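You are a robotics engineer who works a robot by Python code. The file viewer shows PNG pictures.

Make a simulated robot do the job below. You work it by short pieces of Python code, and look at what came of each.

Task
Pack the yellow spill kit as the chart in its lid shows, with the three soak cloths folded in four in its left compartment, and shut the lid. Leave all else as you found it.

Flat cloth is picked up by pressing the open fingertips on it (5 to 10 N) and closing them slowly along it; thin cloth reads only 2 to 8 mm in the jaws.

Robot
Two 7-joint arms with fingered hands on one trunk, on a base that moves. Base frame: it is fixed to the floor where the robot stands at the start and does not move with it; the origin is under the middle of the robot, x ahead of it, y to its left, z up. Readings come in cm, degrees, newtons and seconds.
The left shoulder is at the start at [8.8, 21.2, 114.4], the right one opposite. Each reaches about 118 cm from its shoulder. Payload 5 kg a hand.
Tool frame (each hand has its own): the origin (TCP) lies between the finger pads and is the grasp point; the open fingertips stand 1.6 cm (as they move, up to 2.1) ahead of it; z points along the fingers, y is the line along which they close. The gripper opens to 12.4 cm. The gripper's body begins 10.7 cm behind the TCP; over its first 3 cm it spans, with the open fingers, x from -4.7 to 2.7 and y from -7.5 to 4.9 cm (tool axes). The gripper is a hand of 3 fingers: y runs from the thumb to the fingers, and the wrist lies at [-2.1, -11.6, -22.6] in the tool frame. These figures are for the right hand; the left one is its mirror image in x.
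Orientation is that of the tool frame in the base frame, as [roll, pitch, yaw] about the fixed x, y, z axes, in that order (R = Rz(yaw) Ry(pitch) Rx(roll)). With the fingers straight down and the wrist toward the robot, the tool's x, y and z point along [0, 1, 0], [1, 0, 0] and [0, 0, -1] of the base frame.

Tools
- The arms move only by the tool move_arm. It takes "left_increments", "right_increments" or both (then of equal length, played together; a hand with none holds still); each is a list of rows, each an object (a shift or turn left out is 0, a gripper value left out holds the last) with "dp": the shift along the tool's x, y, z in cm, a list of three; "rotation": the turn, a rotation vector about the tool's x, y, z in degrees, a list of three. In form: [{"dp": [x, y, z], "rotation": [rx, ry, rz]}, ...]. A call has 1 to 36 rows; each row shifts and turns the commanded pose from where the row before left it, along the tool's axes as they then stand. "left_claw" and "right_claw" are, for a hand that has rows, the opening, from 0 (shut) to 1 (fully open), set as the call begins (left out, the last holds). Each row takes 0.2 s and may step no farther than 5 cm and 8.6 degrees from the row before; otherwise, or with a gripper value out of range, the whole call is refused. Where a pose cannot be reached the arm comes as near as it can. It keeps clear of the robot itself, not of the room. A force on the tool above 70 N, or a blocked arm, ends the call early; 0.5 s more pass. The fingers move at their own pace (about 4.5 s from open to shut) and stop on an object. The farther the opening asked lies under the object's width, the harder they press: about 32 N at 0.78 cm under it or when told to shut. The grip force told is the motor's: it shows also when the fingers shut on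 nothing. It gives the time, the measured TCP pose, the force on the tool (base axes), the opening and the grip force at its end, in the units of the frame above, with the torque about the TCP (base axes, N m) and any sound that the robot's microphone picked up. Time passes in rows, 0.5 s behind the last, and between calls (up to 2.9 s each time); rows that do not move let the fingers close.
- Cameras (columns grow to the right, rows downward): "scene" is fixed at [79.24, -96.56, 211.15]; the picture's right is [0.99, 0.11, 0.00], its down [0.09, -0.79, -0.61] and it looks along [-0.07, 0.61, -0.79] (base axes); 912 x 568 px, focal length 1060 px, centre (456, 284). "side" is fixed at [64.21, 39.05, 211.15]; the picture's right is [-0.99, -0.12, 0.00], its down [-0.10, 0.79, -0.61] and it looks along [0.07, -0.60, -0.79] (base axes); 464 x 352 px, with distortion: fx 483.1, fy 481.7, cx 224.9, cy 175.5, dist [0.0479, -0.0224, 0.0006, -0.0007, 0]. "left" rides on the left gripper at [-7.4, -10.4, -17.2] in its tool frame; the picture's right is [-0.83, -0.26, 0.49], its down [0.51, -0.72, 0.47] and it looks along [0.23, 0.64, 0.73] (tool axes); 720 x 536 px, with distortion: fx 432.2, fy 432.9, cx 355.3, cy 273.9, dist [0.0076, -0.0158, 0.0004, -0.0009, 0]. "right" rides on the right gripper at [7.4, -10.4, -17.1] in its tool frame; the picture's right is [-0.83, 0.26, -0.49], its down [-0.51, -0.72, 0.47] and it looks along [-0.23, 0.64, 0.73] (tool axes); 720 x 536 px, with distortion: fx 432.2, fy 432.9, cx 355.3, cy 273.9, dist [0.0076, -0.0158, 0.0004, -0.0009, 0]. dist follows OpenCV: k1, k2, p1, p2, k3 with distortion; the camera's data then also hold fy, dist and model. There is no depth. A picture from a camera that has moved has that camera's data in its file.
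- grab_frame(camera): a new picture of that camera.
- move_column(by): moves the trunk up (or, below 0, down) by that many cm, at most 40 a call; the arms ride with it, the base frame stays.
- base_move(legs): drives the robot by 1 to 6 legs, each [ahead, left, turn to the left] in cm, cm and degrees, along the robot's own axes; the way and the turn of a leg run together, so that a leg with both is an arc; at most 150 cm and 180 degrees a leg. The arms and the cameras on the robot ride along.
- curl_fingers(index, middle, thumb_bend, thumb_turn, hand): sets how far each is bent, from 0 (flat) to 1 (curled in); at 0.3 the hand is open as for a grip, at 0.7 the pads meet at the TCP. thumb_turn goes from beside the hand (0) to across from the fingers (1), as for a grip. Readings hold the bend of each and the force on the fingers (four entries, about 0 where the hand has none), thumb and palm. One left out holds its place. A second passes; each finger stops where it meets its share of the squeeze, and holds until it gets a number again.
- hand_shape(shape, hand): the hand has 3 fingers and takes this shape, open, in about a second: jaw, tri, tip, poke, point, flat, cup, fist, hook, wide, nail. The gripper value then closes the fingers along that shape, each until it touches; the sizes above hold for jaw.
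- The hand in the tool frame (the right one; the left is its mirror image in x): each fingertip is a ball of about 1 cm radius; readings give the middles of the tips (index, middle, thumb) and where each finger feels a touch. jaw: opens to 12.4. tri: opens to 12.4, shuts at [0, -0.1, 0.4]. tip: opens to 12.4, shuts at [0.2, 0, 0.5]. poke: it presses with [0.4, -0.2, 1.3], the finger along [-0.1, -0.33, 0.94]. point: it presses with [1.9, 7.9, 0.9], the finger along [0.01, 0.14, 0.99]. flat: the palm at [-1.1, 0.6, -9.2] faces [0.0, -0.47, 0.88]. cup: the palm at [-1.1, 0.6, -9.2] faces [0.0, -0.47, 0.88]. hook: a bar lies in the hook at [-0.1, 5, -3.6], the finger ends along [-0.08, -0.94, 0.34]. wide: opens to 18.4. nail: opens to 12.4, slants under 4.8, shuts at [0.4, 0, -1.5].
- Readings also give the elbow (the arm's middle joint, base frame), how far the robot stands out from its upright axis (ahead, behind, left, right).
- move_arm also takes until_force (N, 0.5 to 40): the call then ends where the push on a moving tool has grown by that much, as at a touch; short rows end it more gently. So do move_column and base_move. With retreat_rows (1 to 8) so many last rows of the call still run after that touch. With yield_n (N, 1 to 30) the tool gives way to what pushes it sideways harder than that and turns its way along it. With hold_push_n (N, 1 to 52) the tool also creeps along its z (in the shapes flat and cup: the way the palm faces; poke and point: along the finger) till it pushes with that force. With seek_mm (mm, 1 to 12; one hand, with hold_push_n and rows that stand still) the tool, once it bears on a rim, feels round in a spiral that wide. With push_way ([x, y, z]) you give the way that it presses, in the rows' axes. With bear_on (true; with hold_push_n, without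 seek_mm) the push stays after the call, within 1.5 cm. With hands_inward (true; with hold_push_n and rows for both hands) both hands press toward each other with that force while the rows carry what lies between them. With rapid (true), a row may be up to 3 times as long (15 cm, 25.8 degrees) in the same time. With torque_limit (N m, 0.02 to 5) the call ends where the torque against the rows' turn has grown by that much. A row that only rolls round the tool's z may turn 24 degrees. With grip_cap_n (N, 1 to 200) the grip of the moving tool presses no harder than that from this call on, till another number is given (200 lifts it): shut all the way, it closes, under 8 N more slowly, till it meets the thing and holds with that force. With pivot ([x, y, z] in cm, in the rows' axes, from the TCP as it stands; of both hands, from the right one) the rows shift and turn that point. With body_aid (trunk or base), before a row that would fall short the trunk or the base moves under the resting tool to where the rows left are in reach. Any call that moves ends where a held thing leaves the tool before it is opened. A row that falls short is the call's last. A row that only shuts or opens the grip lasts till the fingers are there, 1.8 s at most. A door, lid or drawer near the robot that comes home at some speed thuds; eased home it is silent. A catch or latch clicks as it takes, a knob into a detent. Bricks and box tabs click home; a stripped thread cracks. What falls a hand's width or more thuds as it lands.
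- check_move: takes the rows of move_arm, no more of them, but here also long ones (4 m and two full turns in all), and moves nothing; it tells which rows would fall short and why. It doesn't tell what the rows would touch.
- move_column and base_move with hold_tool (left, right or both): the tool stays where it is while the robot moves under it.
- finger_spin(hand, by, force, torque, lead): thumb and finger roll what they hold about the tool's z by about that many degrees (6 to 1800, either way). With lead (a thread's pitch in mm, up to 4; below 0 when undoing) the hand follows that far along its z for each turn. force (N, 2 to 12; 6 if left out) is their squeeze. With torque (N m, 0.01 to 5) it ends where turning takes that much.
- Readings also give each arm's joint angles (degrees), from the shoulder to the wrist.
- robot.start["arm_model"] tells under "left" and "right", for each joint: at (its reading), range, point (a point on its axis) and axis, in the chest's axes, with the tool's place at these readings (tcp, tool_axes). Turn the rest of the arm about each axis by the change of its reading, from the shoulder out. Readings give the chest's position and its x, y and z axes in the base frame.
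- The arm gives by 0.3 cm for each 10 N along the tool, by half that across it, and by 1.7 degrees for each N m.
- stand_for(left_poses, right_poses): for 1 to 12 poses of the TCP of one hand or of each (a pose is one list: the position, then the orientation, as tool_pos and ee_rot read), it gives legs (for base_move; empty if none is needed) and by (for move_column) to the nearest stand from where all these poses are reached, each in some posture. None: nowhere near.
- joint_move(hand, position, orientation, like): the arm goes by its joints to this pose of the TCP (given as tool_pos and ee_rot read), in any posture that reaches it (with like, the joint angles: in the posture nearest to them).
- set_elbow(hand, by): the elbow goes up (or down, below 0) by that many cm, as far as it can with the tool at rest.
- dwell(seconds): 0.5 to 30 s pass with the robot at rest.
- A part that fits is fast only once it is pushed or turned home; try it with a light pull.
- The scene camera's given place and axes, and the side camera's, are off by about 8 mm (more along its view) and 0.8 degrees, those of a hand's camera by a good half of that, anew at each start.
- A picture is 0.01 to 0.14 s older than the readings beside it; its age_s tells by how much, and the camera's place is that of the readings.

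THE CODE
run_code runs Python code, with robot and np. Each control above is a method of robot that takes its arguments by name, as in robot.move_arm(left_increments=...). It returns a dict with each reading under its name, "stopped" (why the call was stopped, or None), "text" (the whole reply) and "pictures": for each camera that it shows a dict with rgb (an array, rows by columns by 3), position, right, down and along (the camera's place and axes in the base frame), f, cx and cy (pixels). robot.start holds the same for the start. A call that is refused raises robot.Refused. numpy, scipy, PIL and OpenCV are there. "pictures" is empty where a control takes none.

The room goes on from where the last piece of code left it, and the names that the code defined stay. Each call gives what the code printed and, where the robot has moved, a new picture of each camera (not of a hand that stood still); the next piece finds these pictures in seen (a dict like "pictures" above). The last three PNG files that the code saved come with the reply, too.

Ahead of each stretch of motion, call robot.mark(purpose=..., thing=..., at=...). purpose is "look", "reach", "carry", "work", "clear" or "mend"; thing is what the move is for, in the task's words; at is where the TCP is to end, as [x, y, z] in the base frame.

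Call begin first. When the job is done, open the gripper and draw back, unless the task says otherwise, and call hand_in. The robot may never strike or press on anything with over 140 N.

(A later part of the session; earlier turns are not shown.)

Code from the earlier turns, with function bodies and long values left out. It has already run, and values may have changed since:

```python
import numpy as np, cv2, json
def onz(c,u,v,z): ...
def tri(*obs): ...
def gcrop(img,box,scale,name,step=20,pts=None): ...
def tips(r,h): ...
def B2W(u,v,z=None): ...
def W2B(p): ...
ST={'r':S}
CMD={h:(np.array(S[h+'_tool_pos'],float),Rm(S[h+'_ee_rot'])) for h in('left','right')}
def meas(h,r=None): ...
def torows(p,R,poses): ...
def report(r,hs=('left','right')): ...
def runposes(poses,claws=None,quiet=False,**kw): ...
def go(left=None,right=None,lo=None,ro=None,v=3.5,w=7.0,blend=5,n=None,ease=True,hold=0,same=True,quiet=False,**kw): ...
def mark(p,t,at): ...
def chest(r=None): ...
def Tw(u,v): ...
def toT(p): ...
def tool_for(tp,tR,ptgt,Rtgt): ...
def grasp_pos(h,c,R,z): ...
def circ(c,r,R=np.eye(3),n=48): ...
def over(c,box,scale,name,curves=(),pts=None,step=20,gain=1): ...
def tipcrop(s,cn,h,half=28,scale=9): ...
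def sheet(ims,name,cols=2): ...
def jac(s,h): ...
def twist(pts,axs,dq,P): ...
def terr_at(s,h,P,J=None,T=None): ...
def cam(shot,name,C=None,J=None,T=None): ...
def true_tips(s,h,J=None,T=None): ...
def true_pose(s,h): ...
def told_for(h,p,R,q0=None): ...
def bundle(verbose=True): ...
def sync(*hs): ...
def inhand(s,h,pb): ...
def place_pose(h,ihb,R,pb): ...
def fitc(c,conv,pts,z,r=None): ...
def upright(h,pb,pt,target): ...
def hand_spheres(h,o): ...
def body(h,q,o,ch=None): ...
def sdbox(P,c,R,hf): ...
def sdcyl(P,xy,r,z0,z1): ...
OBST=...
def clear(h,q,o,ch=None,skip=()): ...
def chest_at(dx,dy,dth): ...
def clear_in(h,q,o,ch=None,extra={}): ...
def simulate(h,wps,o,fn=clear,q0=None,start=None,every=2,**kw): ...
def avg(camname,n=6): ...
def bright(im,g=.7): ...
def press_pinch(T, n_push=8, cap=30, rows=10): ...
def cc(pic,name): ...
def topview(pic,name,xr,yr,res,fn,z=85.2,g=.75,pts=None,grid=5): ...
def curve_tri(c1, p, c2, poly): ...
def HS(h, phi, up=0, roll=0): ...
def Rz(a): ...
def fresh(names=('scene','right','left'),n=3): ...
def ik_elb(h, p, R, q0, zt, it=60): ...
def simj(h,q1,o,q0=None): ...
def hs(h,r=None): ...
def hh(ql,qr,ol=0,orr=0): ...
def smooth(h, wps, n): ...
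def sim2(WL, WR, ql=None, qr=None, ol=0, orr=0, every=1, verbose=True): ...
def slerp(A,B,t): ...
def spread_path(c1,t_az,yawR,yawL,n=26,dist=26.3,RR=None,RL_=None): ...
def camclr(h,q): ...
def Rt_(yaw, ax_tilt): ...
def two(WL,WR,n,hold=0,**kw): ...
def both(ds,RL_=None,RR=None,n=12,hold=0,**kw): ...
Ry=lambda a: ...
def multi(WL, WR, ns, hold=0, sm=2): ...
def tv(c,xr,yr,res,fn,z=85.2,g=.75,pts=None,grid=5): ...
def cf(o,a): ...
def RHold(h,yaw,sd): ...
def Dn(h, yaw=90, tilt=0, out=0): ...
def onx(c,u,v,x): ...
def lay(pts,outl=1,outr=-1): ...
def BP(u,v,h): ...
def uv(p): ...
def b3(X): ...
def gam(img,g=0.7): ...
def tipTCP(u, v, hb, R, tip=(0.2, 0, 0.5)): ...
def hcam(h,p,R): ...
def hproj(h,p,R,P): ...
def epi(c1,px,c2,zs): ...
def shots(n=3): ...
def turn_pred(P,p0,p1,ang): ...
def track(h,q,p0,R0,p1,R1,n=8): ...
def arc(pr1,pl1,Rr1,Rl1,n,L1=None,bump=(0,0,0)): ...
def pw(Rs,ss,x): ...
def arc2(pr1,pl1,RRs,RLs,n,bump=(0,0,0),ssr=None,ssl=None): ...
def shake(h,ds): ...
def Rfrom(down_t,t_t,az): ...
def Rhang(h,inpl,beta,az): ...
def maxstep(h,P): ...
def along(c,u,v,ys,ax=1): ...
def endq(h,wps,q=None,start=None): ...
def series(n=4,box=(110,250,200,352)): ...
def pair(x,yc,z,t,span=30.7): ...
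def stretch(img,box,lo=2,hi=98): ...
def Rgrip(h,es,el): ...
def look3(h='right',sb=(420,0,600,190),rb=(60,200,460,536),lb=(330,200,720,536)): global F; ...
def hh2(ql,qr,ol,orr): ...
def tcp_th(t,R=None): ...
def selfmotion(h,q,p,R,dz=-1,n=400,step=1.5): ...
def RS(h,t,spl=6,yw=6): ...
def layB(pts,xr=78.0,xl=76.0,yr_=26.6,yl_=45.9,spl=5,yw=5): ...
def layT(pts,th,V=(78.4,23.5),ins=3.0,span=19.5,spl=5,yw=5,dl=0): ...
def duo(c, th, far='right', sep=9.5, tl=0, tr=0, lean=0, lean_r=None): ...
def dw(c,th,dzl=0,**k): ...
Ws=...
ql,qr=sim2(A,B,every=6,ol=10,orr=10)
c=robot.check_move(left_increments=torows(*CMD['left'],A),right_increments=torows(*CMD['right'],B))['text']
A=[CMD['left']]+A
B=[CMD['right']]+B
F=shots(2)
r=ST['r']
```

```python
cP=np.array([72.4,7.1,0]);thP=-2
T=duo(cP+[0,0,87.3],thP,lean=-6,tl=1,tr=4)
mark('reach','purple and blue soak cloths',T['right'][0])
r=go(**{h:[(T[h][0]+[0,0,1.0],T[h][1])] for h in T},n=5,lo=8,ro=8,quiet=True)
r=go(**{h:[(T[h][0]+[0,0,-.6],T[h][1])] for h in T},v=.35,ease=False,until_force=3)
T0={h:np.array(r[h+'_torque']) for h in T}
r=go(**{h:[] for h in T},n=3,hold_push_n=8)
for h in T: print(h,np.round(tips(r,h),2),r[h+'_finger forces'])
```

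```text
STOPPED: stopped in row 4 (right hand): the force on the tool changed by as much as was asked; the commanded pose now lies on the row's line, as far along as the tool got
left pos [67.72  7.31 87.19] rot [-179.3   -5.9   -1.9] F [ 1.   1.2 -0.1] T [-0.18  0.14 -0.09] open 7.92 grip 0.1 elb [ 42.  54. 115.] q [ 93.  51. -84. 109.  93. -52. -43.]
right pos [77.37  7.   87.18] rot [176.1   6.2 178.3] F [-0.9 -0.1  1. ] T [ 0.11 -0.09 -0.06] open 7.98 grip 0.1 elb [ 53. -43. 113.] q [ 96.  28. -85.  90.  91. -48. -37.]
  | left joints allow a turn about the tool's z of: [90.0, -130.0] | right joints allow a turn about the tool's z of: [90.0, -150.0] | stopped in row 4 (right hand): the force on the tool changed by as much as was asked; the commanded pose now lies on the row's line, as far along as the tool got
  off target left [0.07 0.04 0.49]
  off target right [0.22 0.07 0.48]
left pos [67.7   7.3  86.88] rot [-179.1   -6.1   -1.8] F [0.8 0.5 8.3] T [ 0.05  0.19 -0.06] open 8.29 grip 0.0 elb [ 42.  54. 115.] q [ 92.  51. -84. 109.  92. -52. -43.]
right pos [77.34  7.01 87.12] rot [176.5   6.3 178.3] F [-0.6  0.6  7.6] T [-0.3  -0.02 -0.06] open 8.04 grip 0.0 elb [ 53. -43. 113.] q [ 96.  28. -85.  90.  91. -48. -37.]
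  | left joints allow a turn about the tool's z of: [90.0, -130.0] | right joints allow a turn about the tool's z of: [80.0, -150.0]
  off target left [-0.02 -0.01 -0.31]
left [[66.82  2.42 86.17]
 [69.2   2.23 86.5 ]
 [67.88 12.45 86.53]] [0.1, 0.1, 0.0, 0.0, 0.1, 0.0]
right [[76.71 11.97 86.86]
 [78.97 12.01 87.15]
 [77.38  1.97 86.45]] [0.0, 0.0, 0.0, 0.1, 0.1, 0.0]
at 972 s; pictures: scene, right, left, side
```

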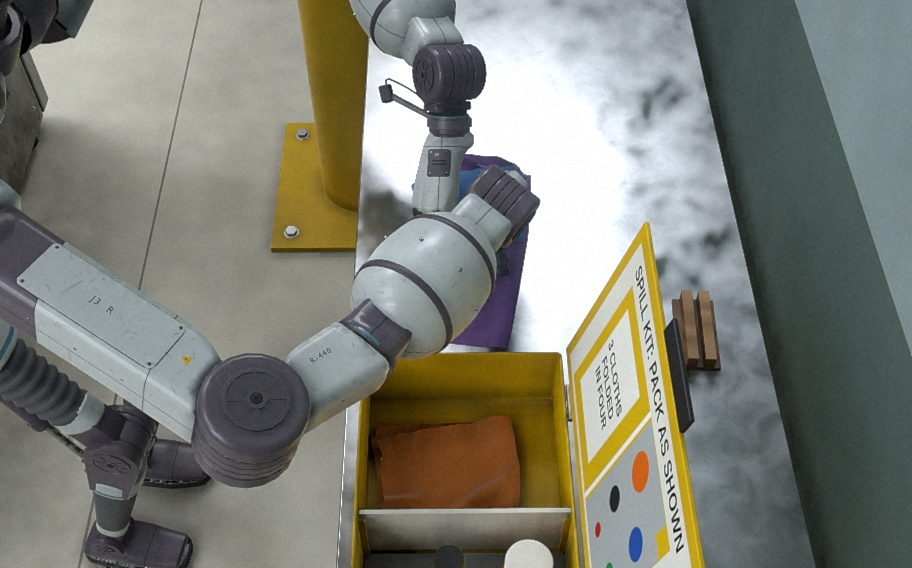

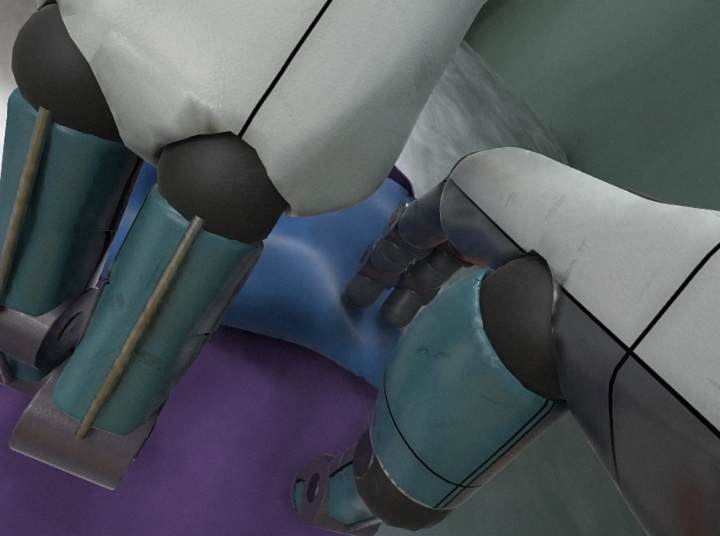

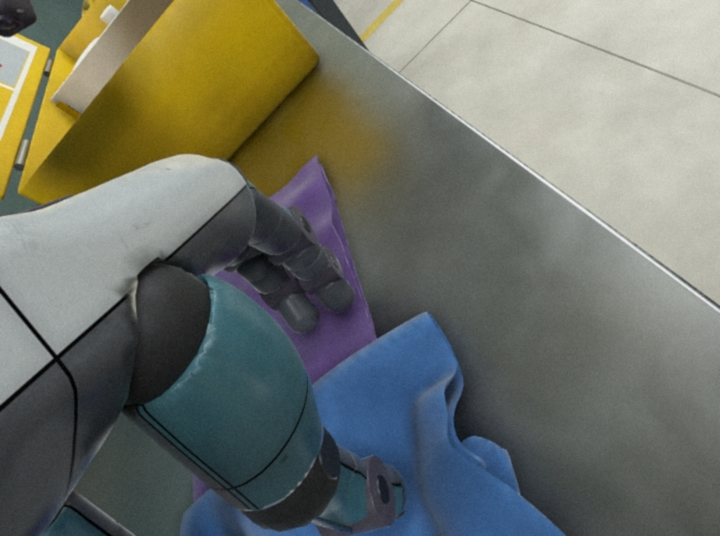

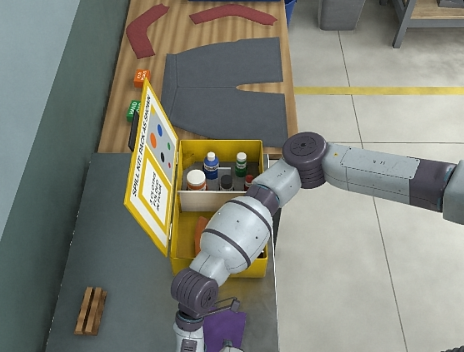

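```python
Tt=duo(cP+[0,0,87.0],thP,lean=-6,tl=1.6,tr=2.9)
nP=np.array([-np.sin(np.radians(thP)),np.cos(np.radians(thP)),0])
P={}
for h in Tt:
    p0,R0=CMD[h]
    P[h]=[(p0+nP*min(k,15)*.25,slerp(R0,Tt[h][1],min(1,k/2))) for k in range(1,18)]
mark('work','purple and blue soak cloths',P['right'][-1][0])
r=runposes(P,{'left':0,'right':0},hold_push_n=8,grip_cap_n=30)
for h in T: print(h,r[h+'_fingertips'],r[h+'_finger forces'],r[h+'_bend'])
F=shots(2)
gcrop(gam(F['left']['rgb'],.8),(200,150,620,536),2.4,'l.png')
gcrop(gam(F['right']['rgb'],.6),(0,120,520,536),2.0,'r.png')
```

```text
left pos [67.93 10.87 86.97] rot [-178.7   -5.9   -1.9] F [ 2.7 -0.5  7. ] T [-0.14  0.14 -0.1 ] open 0.0 grip 30.6 elb [ 40.  56. 115.] q [ 92.  54. -82. 108.  95. -53. -47.]
right pos [77.48 10.75 87.16] rot [176.7   6.  177.7] F [-1.4 -1.1  8.3] T [ 0.05 -0.04 -0.03] open 0.22 grip 30.6 elb [ 54. -40. 113.] q [ 96.  24. -85.  87.  89. -48. -34.]
  | left joints allow a turn about the tool's z of: [80.0, -160.0] | right joints allow a turn about the tool's z of: [80.0, -150.0]
left [[-0.99, 0.65, 0.57], [1.49, 0.66, 0.59], [0.13, -1.67, 0.4]] [0.1, 0.0, 0.0, 0.1, 0.0, 0.1] [0.7, 0.7, 0.67, 1.0]
right [[0.84, 0.89, 0.42], [-1.66, 0.71, 0.53], [-0.06, -1.59, 0.41]] [0.1, 0.0, 0.0, 0.1, 0.0, 0.0] [0.71, 0.7, 0.67, 1.0]
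at 976 s; pictures: scene, right, left, side, l.png, r.png
```

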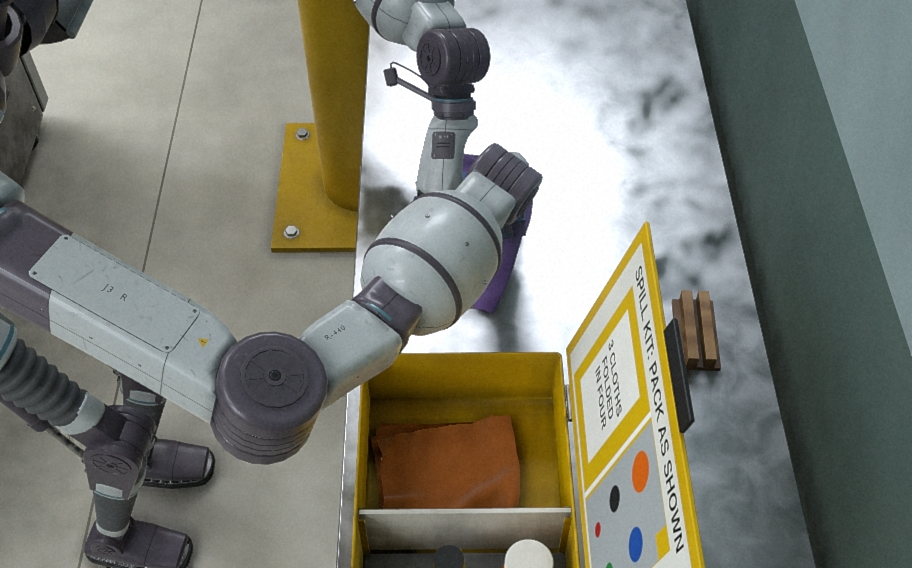

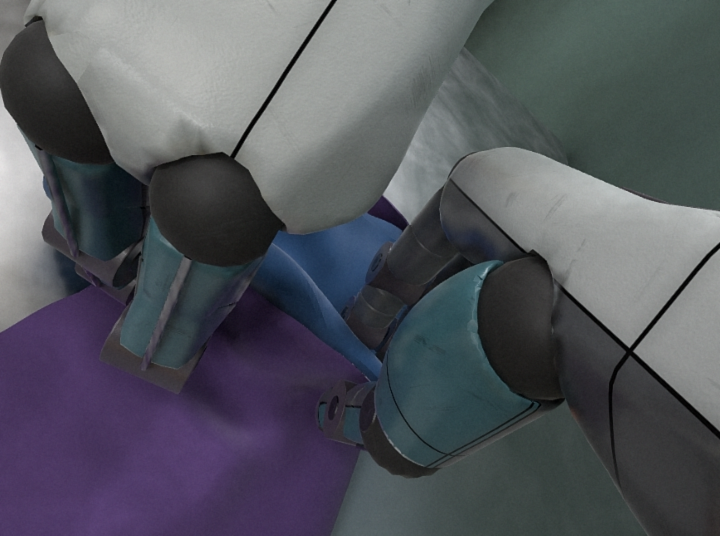

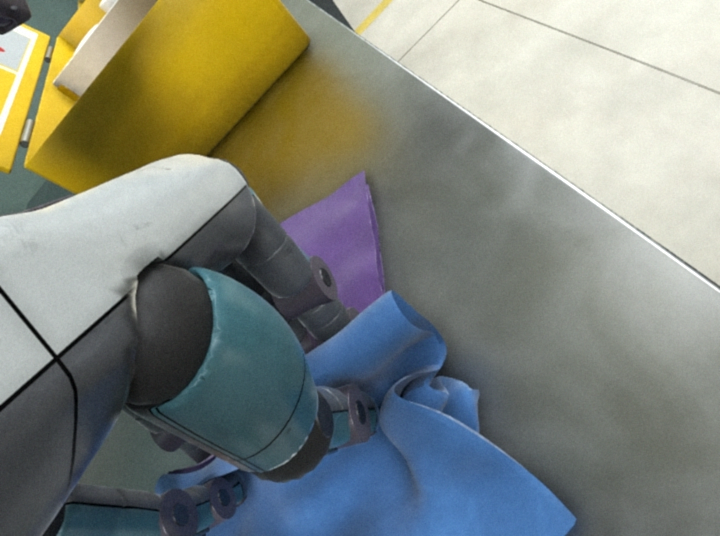

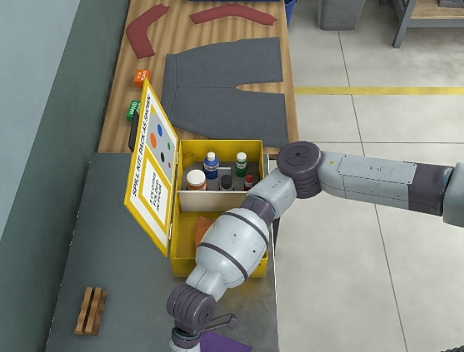

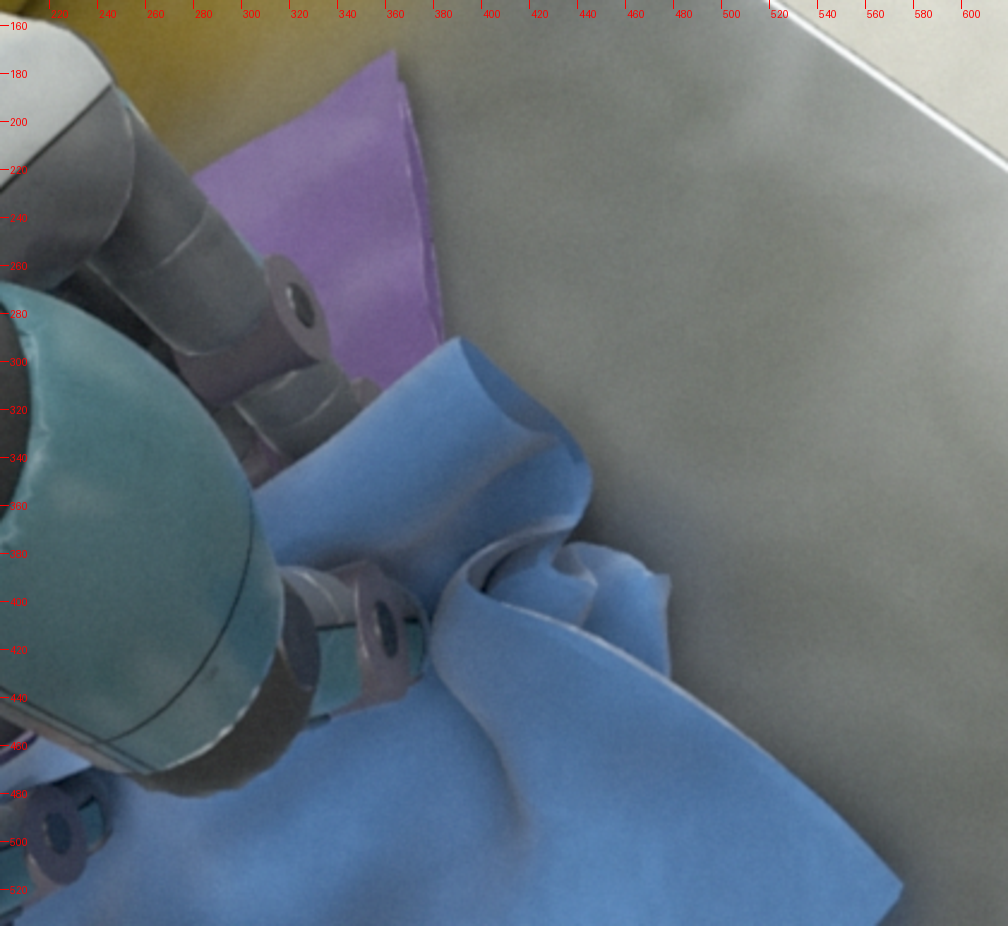

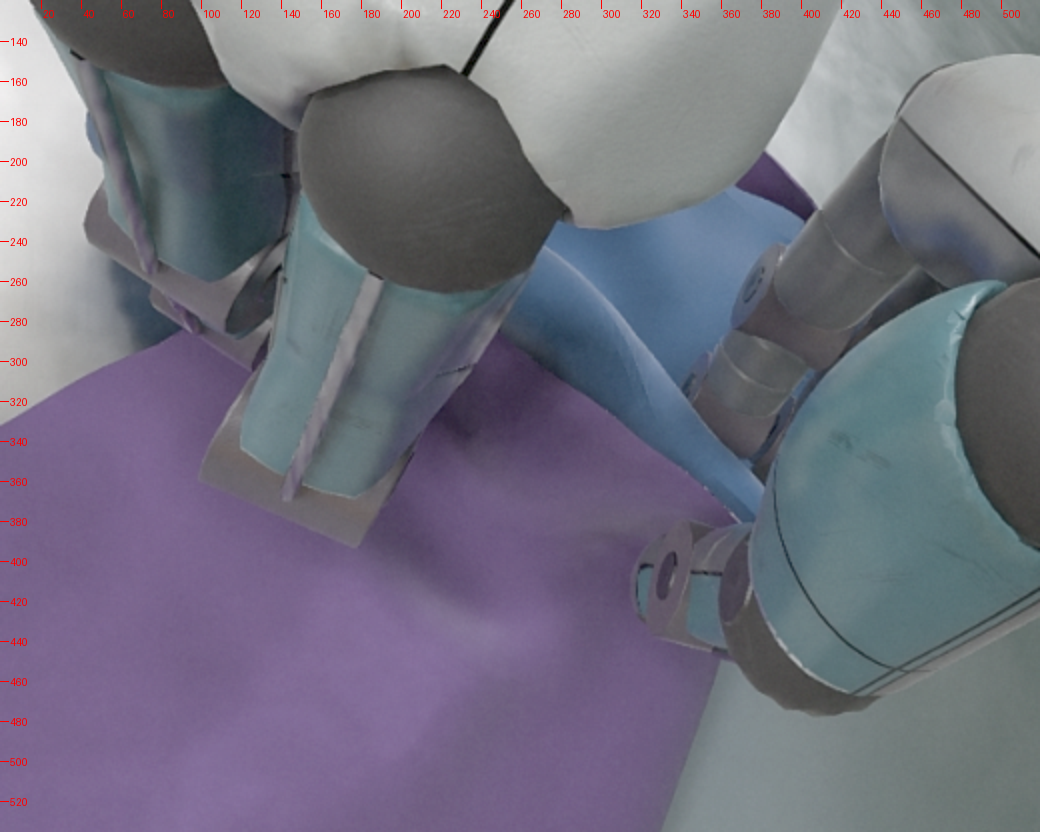

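```python
print(list(OBST))
import copy
def lin(T0,T1,n):
    return [[(T0[h][0]+(T1[h][0]-T0[h][0])*k/n,slerp(T0[h][1],T1[h][1],k/n)) for k in range(1,n+1)] for h in('left','right')]
def path(Ts,n=6):
    A=[];B=[]
    for a,b in zip(Ts[:-1],Ts[1:]):
        x,y=lin(a,b,n);A+=x;B+=y
    return A,B
r0=ST['r']
Tn={h:CMD[h] for h in('left','right')}
for dy in(-20,-27,-33):
    ST['r']=r0
    top=duo((74.5,-23.0-dy,115.5),4,lean=-6)
    A,B=path([Tn,duo((72.7,10.8,100),-1,lean=-6),top],8)
    print('dy',dy)
    ql,qr=sim2(A,B,every=99);print(camclr('left',ql),camclr('right',qr))
    rr=dict(r0);rr['chest position']=list(np.array(r0['chest position'])+[0,dy,0]);ST['r']=rr
    top2=duo((74.5,-23.0,115.5),4,lean=-6)
    A,B=path([top2,duo(B2W(1.5,18.5,103),6.1,lean=-6),duo(B2W(1.5,14,99.5),6.1,lean=-6,tl=4,tr=4),duo(B2W(1.5,7,92),6.1,lean=-6,tl=10,tr=10)],6)
    ql,qr=sim2(A,B,ql=ql,qr=qr,every=99);print(camclr('left',ql),camclr('right',qr))
ST['r']=r0
```

```text
['lid', 'handle', 'box', 'wall', 'table', 'stand', 'post']
dy -20
0 L [68. 11. 89.] [ 93.  54. -82. 109.  96. -54. -47.] [ 40.  56. 116.] R [77. 11. 89.] [ 97.  24. -85.  88.  89. -49. -32.] [ 54. -40. 114.] hh 3.2
15 L [ 70.  -3. 116.] [114.  40. -75. 108. 100. -67. -20.] [ 50.  47. 127.] R [ 79.  -3. 116.] [113.  34. -75.  90. 108. -72. -41.] [ 52. -47. 127.] hh 3.2
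{'Ltable': (2.0, 0), 'Rtable': (2.2, 0), 'hh': (3.2, 0), 'ikL': (-0.0, 0), 'ikR': (-0.0, 0)}
4.1 2.1
0 L [ 70. -23. 113.] [112.  40. -76. 109.  98. -65. -19.] [ 50.  27. 126.] R [ 79. -23. 113.] [112.  34. -75.  90. 107. -71. -42.] [ 52. -67. 126.] hh 3.2
17 L [ 71. -34.  92.] [104.  23. -89.  98.  78. -60. -10.] [ 55.  15. 119.] R [ 81. -33.  92.] [ 92.  43. -72.  84. 114. -63. -71.] [ 46. -73. 113.] hh 3.2
{'Lbox': (-6.2, 17), 'Ltable': (5.3, 17), 'Rlid': (4.6, 12), 'Rbox': (-6.0, 17), 'Rtable': (5.5, 17), 'hh': (3.2, 0), 'ikL': (-0.0, 0), 'ikR': (-0.0, 0)}
5.4 2.0
dy -27
0 L [68. 11. 89.] [ 93.  54. -82. 109.  96. -54. -47.] [ 40.  56. 116.] R [77. 11. 89.] [ 97.  24. -85.  88.  89. -49. -32.] [ 54. -40. 114.] hh 3.2
15 L [ 70.   4. 116.] [113.  47. -74. 110. 104. -68. -26.] [ 46.  52. 127.] R [ 79.   4. 116.] [114.  27. -76.  87. 106. -71. -37.] [ 55. -42. 127.] hh 3.2
{'Ltable': (2.0, 0), 'Rtable': (2.2, 0), 'hh': (3.2, 0), 'ikL': (-0.0, 0), 'ikR': (-0.0, 0)}
3.5 2.5
0 L [ 70. -23. 113.] [111.  47. -75. 110. 102. -67. -26.] [ 46.  25. 126.] R [ 79. -23. 113.] [112.  28. -76.  87. 105. -70. -38.] [ 55. -69. 126.] hh 3.2
17 L [ 71. -34.  92.] [102.  31. -88. 103.  80. -61. -14.] [ 53.  14. 118.] R [ 81. -33.  92.] [ 92.  38. -74.  84. 111. -60. -65.] [ 48. -77. 113.] hh 3.2
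{'Lbox': (-6.2, 17), 'Ltable': (5.3, 17), 'Rlid': (4.6, 12), 'Rbox': (-6.0, 17), 'Rtable': (5.5, 17), 'hh': (3.2, 0), 'ikL': (-0.0, 0), 'ikR': (-0.0, 0)}
5.1 2.4
dy -33
0 L [68. 11. 89.] [ 93.  54. -82. 109.  96. -54. -47.] [ 40.  56. 116.] R [77. 11. 89.] [ 97.  24. -85.  88.  89. -49. -32.] [ 54. -40. 114.] hh 3.2
15 L [ 70.  10. 116.] [112.  53. -73. 110. 107. -70. -31.] [ 43.  55. 127.] R [ 79.  10. 116.] [114.  21. -76.  84. 104. -69. -35.] [ 57. -38. 128.] hh 3.2
{'Ltable': (2.0, 0), 'Rtable': (2.2, 0), 'hh': (3.2, 0), 'ikL': (-0.0, 0), 'ikR': (-0.0, 0)}
3.0 2.8
0 L [ 70. -23. 113.] [110.  53. -73. 110. 106. -68. -32.] [ 42.  22. 126.] R [ 79. -23. 113.] [113.  22. -77.  84. 103. -68. -35.] [ 57. -71. 127.] hh 3.2
17 L [ 71. -34.  92.] [101.  38. -86. 105.  81. -61. -18.] [ 50.  12. 118.] R [ 81. -33.  92.] [ 93.  33. -75.  83. 108. -58. -61.] [ 50. -79. 113.] hh 3.2
{'Lbox': (-6.2, 17), 'Ltable': (5.3, 17), 'Rlid': (4.6, 12), 'Rbox': (-6.0, 17), 'Rtable': (5.5, 17), 'hh': (3.2, 0), 'ikL': (-0.0, 0), 'ikR': (-0.0, 0)}
4.7 2.8
at 976 s; pictures: none, as the robot has not moved
```

```python
def sdbox(Q,lo,hi):
    lo=np.array(lo,float);hi=np.array(hi,float);d=np.maximum(lo-Q,Q-hi)
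    return np.linalg.norm(np.maximum(d,0),axis=1)+np.minimum(d.max(1),0)
def hollow(h,p,R,o):
    L=hand_spheres(h,o);C=p+L[:,:3]@R.T
    Q=np.array([W2B(c) for c in C])
    W={'div':((-12.6,-1.5,85),(12.6,-.9,96.2)),'left':((-13,20.6,85),(13,21,96.5)),'front':((-13,-21,85),(-12.6,21,96.5)),'back':((12.6,-21,85),(13,21,96.5))}
    return {k:round(float((sdbox(Q,*b)-L[:,3]).min()),1) for k,b in W.items()}
print(W2B(B2W(1,2,90)))
for v,z,t in[(5,89.5,0),(5,90.5,8),(6,90.5,8),(6,90.5,14),(6,92,14),(7,90.5,14),(7,92,14),(7,90.5,20),(5,93,14)]:
    T=duo(B2W(1.5,v,z),6.1,lean=-6,tl=t,tr=t)
    print((v,z,t),[(o,hollow('left',*T['left'],o)['div'],hollow('right',*T['right'],o)['div']) for o in(0,2.5,4)],hollow('right',*T['right'],4)['back'])
for v,z in[(18.5,103),(18.5,101),(16,100),(14,97)]:
    T=duo(B2W(1.5,v,z),6.1,lean=-6);print(v,z,hollow('left',*T['left'],0),hollow('right',*T['right'],0))
```

```text
[ 1.  2. 90.]
(5, 89.5, 0) [(0, 0.4, 0.3), (2.5, 0.1, -0.1), (4, -0.1, -0.5)] 3.7
(5, 90.5, 8) [(0, -0.2, -0.3), (2.5, -0.4, -0.9), (4, -0.6, -1.2)] 3.7
(6, 90.5, 8) [(0, 0.8, 0.4), (2.5, 0.6, 0.1), (4, 0.4, -0.2)] 3.7
(6, 90.5, 14) [(0, 0.2, -0.5), (2.5, 0.1, -0.8), (4, -0.0, -0.9)] 3.8
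(6, 92, 14) [(0, 0.5, 0.3), (2.5, 0.3, -0.3), (4, 0.1, -0.7)] 3.8
(7, 90.5, 14) [(0, 1.2, 0.4), (2.5, 1.1, 0.1), (4, 1.0, -0.1)] 3.8
(7, 92, 14) [(0, 1.4, 1.3), (2.5, 1.2, 0.7), (4, 1.1, 0.3)] 3.8
(7, 90.5, 20) [(0, 0.4, -0.5), (2.5, 0.4, -0.8), (4, 0.4, -1.0)] 3.8
(5, 93, 14) [(0, -0.4, -0.2), (2.5, -0.7, -0.7), (4, -0.9, -0.9)] 3.8
18.5 103 {'div': 17.2, 'left': 5.3, 'front': 9.4, 'back': 14.5} {'div': 18.1, 'left': 5.0, 'front': 18.0, 'back': 6.8}
18.5 101 {'div': 16.1, 'left': 3.3, 'front': 8.4, 'back': 13.8} {'div': 17.0, 'left': 3.1, 'front': 17.5, 'back': 5.3}
16 100 {'div': 13.5, 'left': 3.8, 'front': 8.0, 'back': 13.6} {'div': 14.4, 'left': 3.7, 'front': 17.3, 'back': 4.7}
14 97 {'div': 10.3, 'left': 3.9, 'front': 7.4, 'back': 13.2} {'div': 11.1, 'left': 3.3, 'front': 16.7, 'back': 3.7}
at 976 s; pictures: none, as the robot has not moved
```

```python
Ws=[duo((72.7,10.8,101),-1,lean=-6),duo((73.6,9.8,115.5),4,lean=-6)]
A,B=two([w['left'] for w in Ws],[w['right'] for w in Ws],20)
print(maxstep('left',A),maxstep('right',B))
c=robot.check_move(left_increments=torows(*CMD['left'],A),right_increments=torows(*CMD['right'],B))['text'];print(c[:100])
assert c.startswith('every row')
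mark('carry','purple and blue soak cloths',B[-1][0])
r=runposes({'left':A,'right':B})
print(camclr('left',r['left_joint angles']),camclr('right',r['right_joint angles']))
```

```text
(np.float64(2.36), np.float64(0.71)) (np.float64(2.34), np.float64(0.71))
every row is in reach
left fingertips at the last pose, as now bent (base frame): [[68.0, 9.0, 114.4
left pos [ 68.98   9.61 115.1 ] rot [179.8  -5.6   3.5] F [ 3.6  0.6 -1.3] T [-0.25  0.2  -0.16] open 0.0 grip 30.6 elb [ 42.  55. 126.] q [110.  53. -72. 111. 107. -70. -31.]
right pos [ 78.56  10.15 115.09] rot [-179.7    5.7 -176.1] F [-3.   0.8  0.2] T [-0.01 -0.04 -0.08] open 0.0 grip 30.4 elb [ 57. -38. 128.] q [114.  22. -76.  85. 103. -69. -34.]
  | left joints allow a turn about the tool's z of: [80.0, -160.0] | right joints allow a turn about the tool's z of: [80.0, -130.0]
  off target left [ 0.12  0.14 -0.4 ]
  off target right [ 0.22  0.02 -0.41]
3.0 2.9
at 981 s; pictures: scene, right, left, side
```

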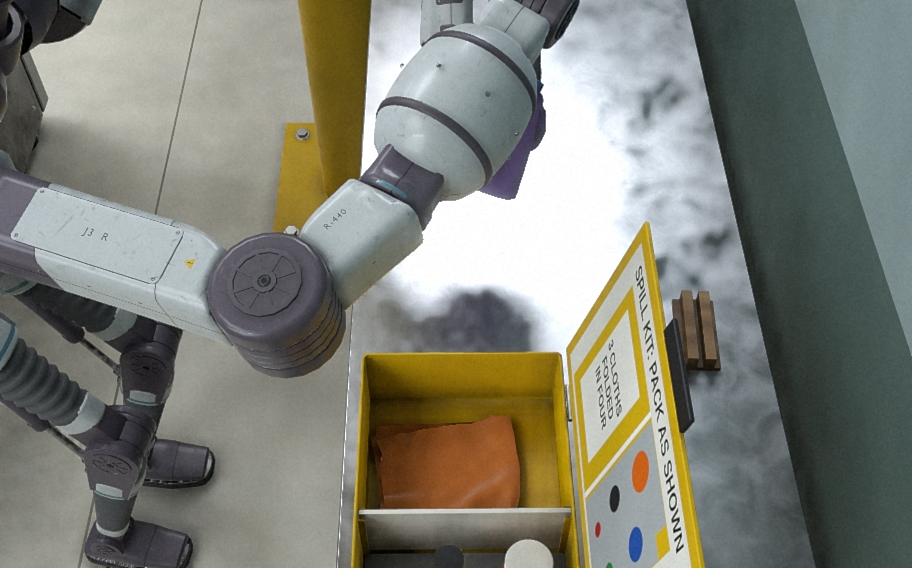

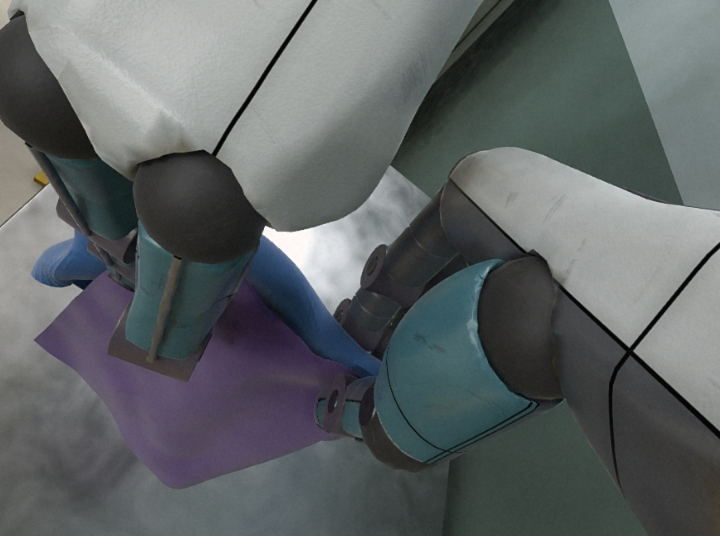

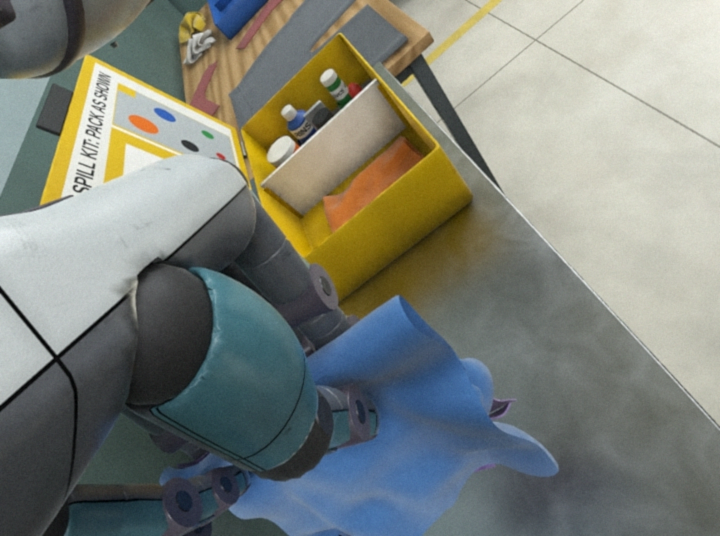

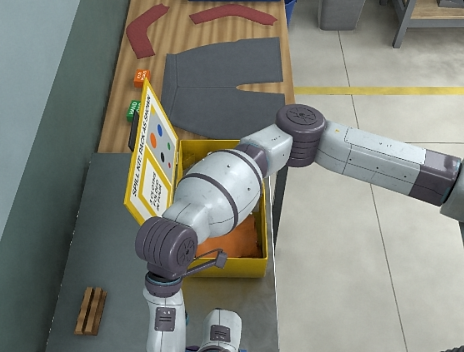

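```python
F=shots(2)
gcrop(gam(F['left']['rgb'],.8),(200,250,620,536),2.4,'l.png')
gcrop(gam(F['right']['rgb'],.6),(0,200,420,536),2.2,'r.png')
gcrop(gam(F['scene']['rgb'],.8),(440,40,600,220),5,'s.png')
print('P right-half far corner',tri((F['right'],178,488),(F['scene'],514,198)))
for z in(98,100,102,104):
    print(z,'Pnear R',np.round(onz(F['right'],35,340,z),1),'Pmid',np.round(onz(F['right'],110,410,z),1),'B R',np.round(onz(F['right'],31,275,z),1),'| L: P',np.round(onz(F['left'],515,400,z),1),'B1',np.round(onz(F['left'],485,365,z),1),'B2',np.round(onz(F['left'],557,470,z),1),'B3',np.round(onz(F['left'],230,510,z),1),'B4',np.round(onz(F['left'],420,535,z),1))
```

```text
P right-half far corner (array([78.02,  6.01, 97.72]), [0.35, 0.35])
98 Pnear R [64.6  9.1 98. ] Pmid [71.   7.8 98. ] B R [61.4 12.4 98. ] | L: P [65.1  8.3 98. ] B1 [66.   4.9 98. ] B2 [64.6 13.5 98. ] B3 [95.2  6.6 98. ] B4 [75.6 14.3 98. ]
100 Pnear R [ 64.9   8.6 100. ] Pmid [ 71.    7.4 100. ] B R [ 62.   11.7 100. ] | L: P [ 64.7   9.  100. ] B1 [ 65.6   5.8 100. ] B2 [ 64.2  13.9 100. ] B3 [ 93.    7.3 100. ] B4 [ 74.6  14.5 100. ]
102 Pnear R [ 65.3   8.1 102. ] Pmid [ 70.9   6.9 102. ] B R [ 62.5  11.  102. ] | L: P [ 64.3   9.6 102. ] B1 [ 65.1   6.6 102. ] B2 [ 63.9  14.2 102. ] B3 [ 90.8   8.1 102. ] B4 [ 73.6  14.8 102. ]
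104 Pnear R [ 65.6   7.5 104. ] Pmid [ 70.9   6.5 104. ] B R [ 63.   10.3 104. ] | L: P [ 64.   10.3 104. ] B1 [ 64.7   7.5 104. ] B2 [ 63.6  14.5 104. ] B3 [ 88.7   8.8 104. ] B4 [ 72.6  15.1 104. ]
at 985 s; pictures: l.png, r.png, s.png
```

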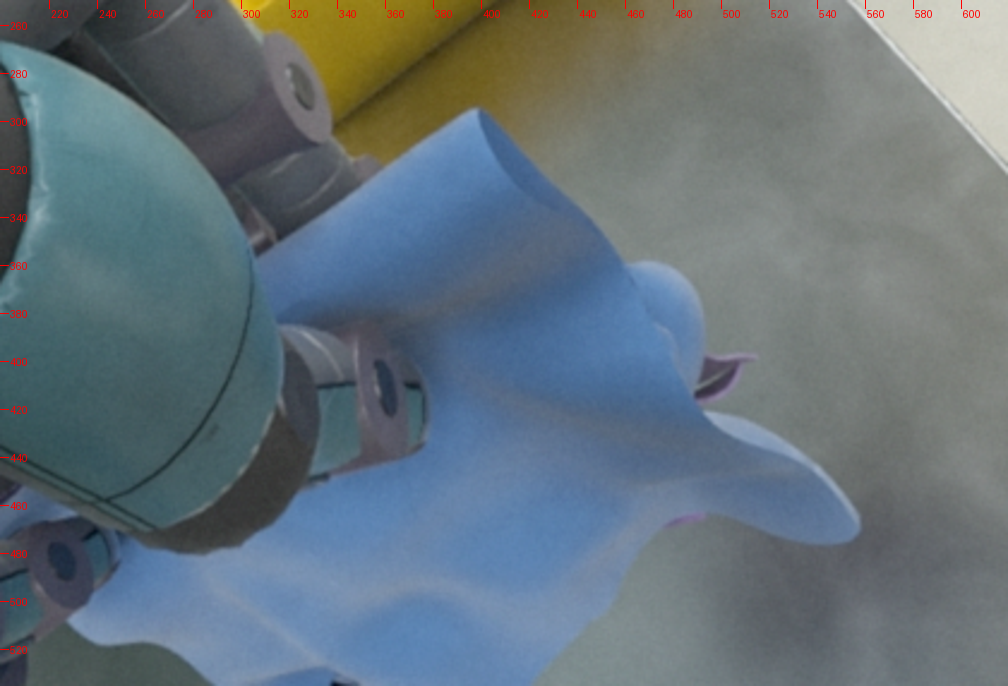

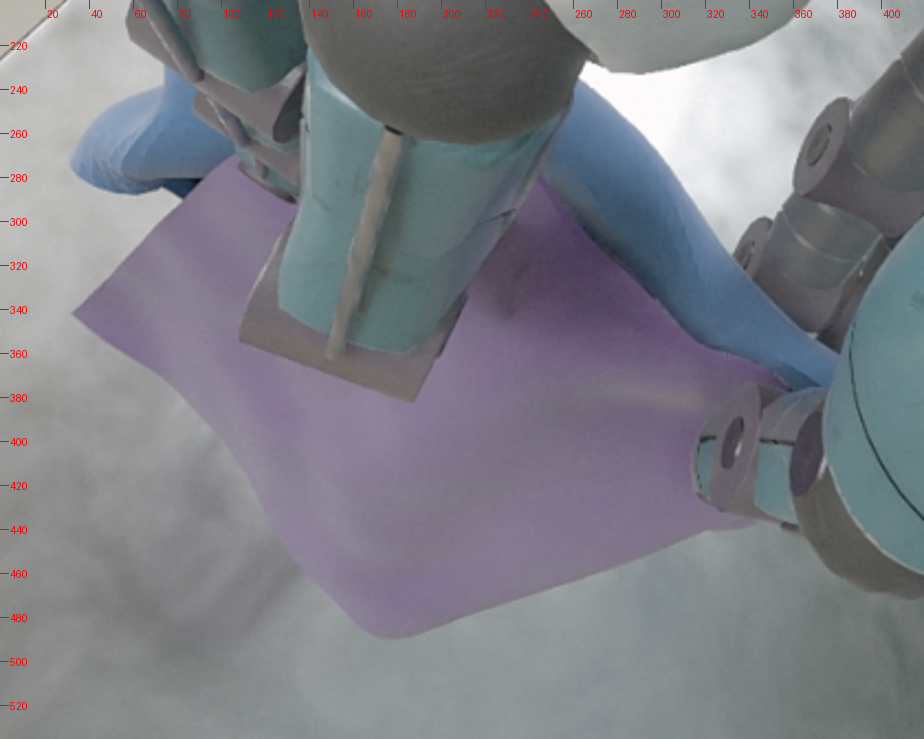

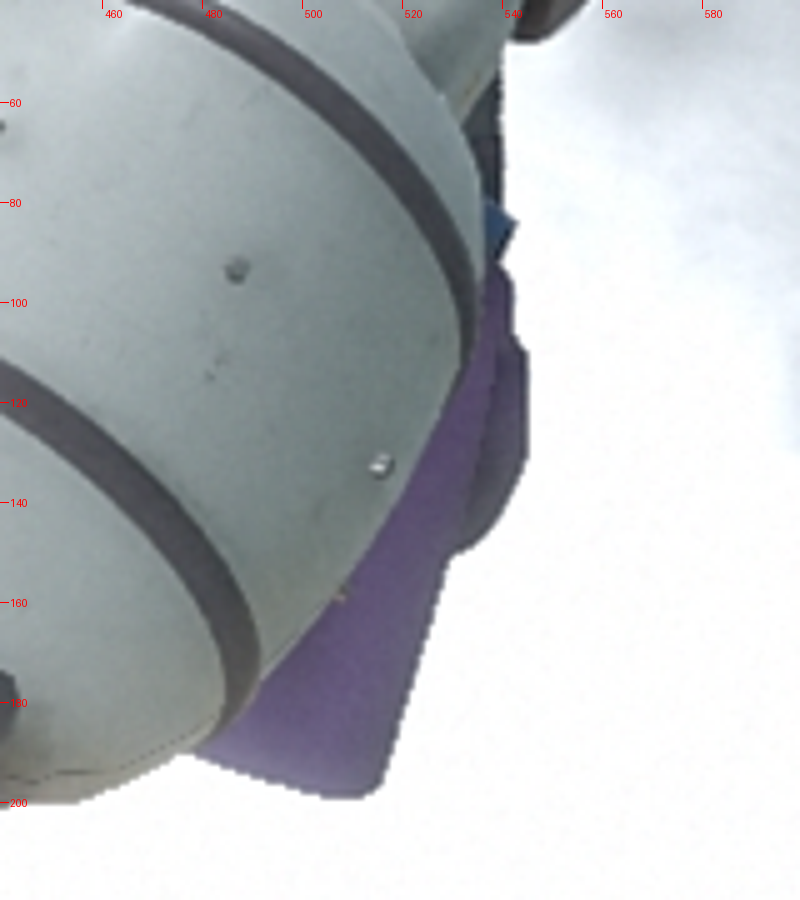

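```python
r0=ST['r']
for v,z,t in[(4.5,89,-5),(4,89,-8),(3.6,89,-10),(3.6,89,-14),(3,89,-14),(3,89,-18),(2.5,89,-20)]:
    T=duo(B2W(2,v,z),6.1,lean=-6,tl=t,tr=t)
    print((v,z,t),[(o,hollow('left',*T['left'],o)['div'],hollow('right',*T['right'],o)['div']) for o in(0,2.5,4)],hollow('right',*T['right'],4)['back'])
for dy in(-30,-35.3):
    rr=dict(r0);rr['chest position']=list(np.array(r0['chest position'])+[0,dy,0]);ST['r']=rr
    top2={h:(CMD[h][0]+[0,dy,0],CMD[h][1]) for h in CMD if h in('left','right')}
    print(dy,W2B((top2['left'][0]+top2['right'][0])/2))
    A,B=path([top2,duo(B2W(2,20,104),6.1,lean=-6,tl=6,tr=6),duo(B2W(2,12,101),6.1,lean=-6,tl=4,tr=4),duo(B2W(2,6.5,95),6.1,lean=-6,tl=-4,tr=-4),duo(B2W(2,3.8,89),6.1,lean=-6,tl=-12,tr=-12)],6)
    ql,qr=sim2(A,B,every=99);print(camclr('left',ql),camclr('right',qr))
    print(min(hollow('left',*a,0)['div'] for a in A),min(hollow('right',*a,0)['div'] for a in B))
ST['r']=r0
```

```text
(4.5, 89, -5) [(0, 0.2, 0.4), (2.5, -0.1, -0.1), (4, -0.3, -0.5)] 3.2
(4, 89, -8) [(0, -0.0, 0.3), (2.5, -0.4, -0.3), (4, -0.6, -0.7)] 3.2
(3.6, 89, -10) [(0, -0.3, 0.1), (2.5, -0.6, -0.5), (4, -0.8, -0.9)] 3.2
(3.6, 89, -14) [(0, 0.0, 0.5), (2.5, -0.3, -0.1), (4, -0.5, -0.4)] 3.1
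(3, 89, -14) [(0, -0.6, -0.1), (2.5, -0.9, -0.7), (4, -1.1, -1.0)] 3.1
(3, 89, -18) [(0, -0.2, 0.4), (2.5, -0.5, -0.2), (4, -0.7, -0.6)] 3.1
(2.5, 89, -20) [(0, -0.5, 0.1), (2.5, -0.9, -0.5), (4, -1.0, -0.8)] 3.1
-30 [  0.47  20.9  115.5 ]
Traceback (most recent call last):
  File "code447", line 10, in <module>
    ql,qr=sim2(A,B,every=99);print(camclr('left',ql),camclr('right',qr))
          ~~~~^^^^^^^^^^^^^^
  File "code129", line 7, in sim2
    cl={'L'+k:v for k,v in clear('left',ql,ol).items()};cl.update({'R'+k:v for k,v in clear('right',qr,orr).items()})
                           ~~~~~^^^^^^^^^^^^^^
  File "code60", line 12, in clear
    Sg=body(h,q,o,ch);return {k:round(float((f(Sg[:,:3])-Sg[:,3]).min()),1) for k,f in OBST.items() if k not in skip}
                                             ~^^^^^^^^^^
  File "code60", line 3, in <lambda>
    'lid':lambda P:sdbox(P,LO+RL@np.array([.25,0,LL/2]),RL,(.3,21.1,LL/2)),
                   ~~~~~^^^^^^^^^^^^^^^^^^^^^^^^^^^^^^^^^^^^^^^^^^^^^^^^^^
TypeError: sdbox() takes 3 positional arguments but 4 were given
at 985 s; pictures: none, as the robot has not moved
```

```python
ST['r']=r0
print(ST['r']['chest position'])
sdaabb=sdbox
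def sdbox(P,c,R,half):
    d=np.abs((P-np.array(c))@R)-np.array(half)
    return np.linalg.norm(np.maximum(d,0),axis=1)+np.minimum(d.max(1),0)
def hollow(h,p,R,o):
    L=hand_spheres(h,o);C=p+L[:,:3]@R.T
    Q=np.array([W2B(c) for c in C])
    W={'div':((-12.6,-1.5,85),(12.6,-.9,96.2)),'left':((-13,20.6,85),(13,21,96.5)),'front':((-13,-21,85),(-12.6,21,96.5)),'back':((12.6,-21,85),(13,21,96.5))}
    return {k:round(float((sdaabb(Q,*b)-L[:,3]).min()),1) for k,b in W.items()}
print(clear('right',r0['right_joint angles'],0))
try:
  for dy in(-30,-35.3):
    rr=dict(r0);rr['chest position']=list(np.array(r0['chest position'])+[0,dy,0]);ST['r']=rr
    top2={h:(CMD[h][0]+[0,dy,0],CMD[h][1]) for h in ('left','right')}
    print(dy,W2B((top2['left'][0]+top2['right'][0])/2))
    A,B=path([top2,duo(B2W(2,20,104),6.1,lean=-6,tl=6,tr=6),duo(B2W(2,12,101),6.1,lean=-6,tl=4,tr=4),duo(B2W(2,6.5,95),6.1,lean=-6,tl=-4,tr=-4),duo(B2W(2,4.3,89),6.1,lean=-6,tl=-14,tr=-14)],6)
    ql,qr=sim2(A,B,every=99);print(camclr('left',ql),camclr('right',qr))
    print(min(hollow('left',*a,0)['div'] for a in A),min(hollow('right',*a,0)['div'] for a in B))
finally:
  ST['r']=r0
```

```text
[9.19, -2.05, 127.93]
{'lid': 18.8, 'handle': 24.4, 'box': 24.7, 'wall': 31.0, 'table': 28.6, 'stand': 35.3, 'post': 78.3}
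-30 [  0.47  20.9  115.5 ]
0 L [ 69. -21. 114.] [110.  53. -73. 112. 105. -69. -30.] [ 43.  25. 126.] R [ 79. -20. 114.] [112.  23. -76.  86. 103. -68. -35.] [ 56. -69. 126.] hh 3.2
23 L [ 72. -37.  89.] [ 88.  40. -79. 103.  90. -41. -35.] [ 47.  17. 111.] R [ 82. -36.  89.] [101.  31. -86.  85.  91. -65. -47.] [ 53. -75. 118.] hh 3.2
{'Lbox': (-6.9, 23), 'Ltable': (2.5, 23), 'Rlid': (4.1, 14), 'Rbox': (-6.7, 22), 'Rtable': (2.2, 23), 'hh': (3.2, 0), 'ikL': (-0.0, 0), 'ikR': (-0.0, 0)}
5.4 2.5
0.7 1.2
-35.3 [ -0.09  15.63 115.5 ]
0 L [ 69. -25. 114.] [110.  54. -73. 111. 105. -69. -31.] [ 42.  20. 126.] R [ 79. -24. 114.] [113.  22. -77.  86. 103. -67. -35.] [ 57. -73. 127.] hh 3.2
23 L [ 72. -37.  89.] [ 87.  45. -78. 104.  96. -41. -41.] [ 44.  15. 111.] R [ 82. -36.  89.] [102.  26. -88.  83.  91. -64. -44.] [ 54. -77. 118.] hh 3.2
{'Lbox': (-6.9, 23), 'Ltable': (2.5, 23), 'Rlid': (4.1, 14), 'Rbox': (-6.7, 22), 'Rtable': (2.2, 23), 'hh': (3.2, 0), 'ikL': (-0.0, 0), 'ikR': (-0.0, 0)}
5.1 2.8
0.7 1.2
at 985 s; pictures: none, as the robot has not moved
```

```python
mark('carry','purple and blue soak cloths',CMD['right'][0]+[2,-35.3,0])
old={h:CMD[h] for h in('left','right')};c0,C0=chest()
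r=robot.base_move(legs=[[1.9,-35.3,0]]);ST['r']=r;report(r)
print(r['robot x, y, heading'],r['chest position'])
for h in('left','right'):
    CMD[h]=meas(h,r);print(h,W2B(CMD[h][0]))
```

```text
left pos [ 70.73 -25.67 115.08] rot [179.8  -5.6   3.3] F [ 3.5  0.  -1.3] T [-0.16  0.22 -0.17] open 0.0 grip 29.7 elb [ 44.  20. 126.] q [110.  53. -72. 111. 107. -70. -31.]
right pos [ 80.33 -25.14 115.15] rot [-179.7    5.7 -176.4] F [-2.7  0.7  0.1] T [ 0.02 -0.03 -0.05] open 0.0 grip 30.0 elb [ 58. -73. 128.] q [114.  22. -76.  86. 103. -69. -34.]
[6.23, -37.3, -0.5] [10.89, -37.03, 127.91]
left [ -2.96  15.77 115.08]
right [  6.64  15.28 115.15]
at 991 s; pictures: scene, right, left, side
```

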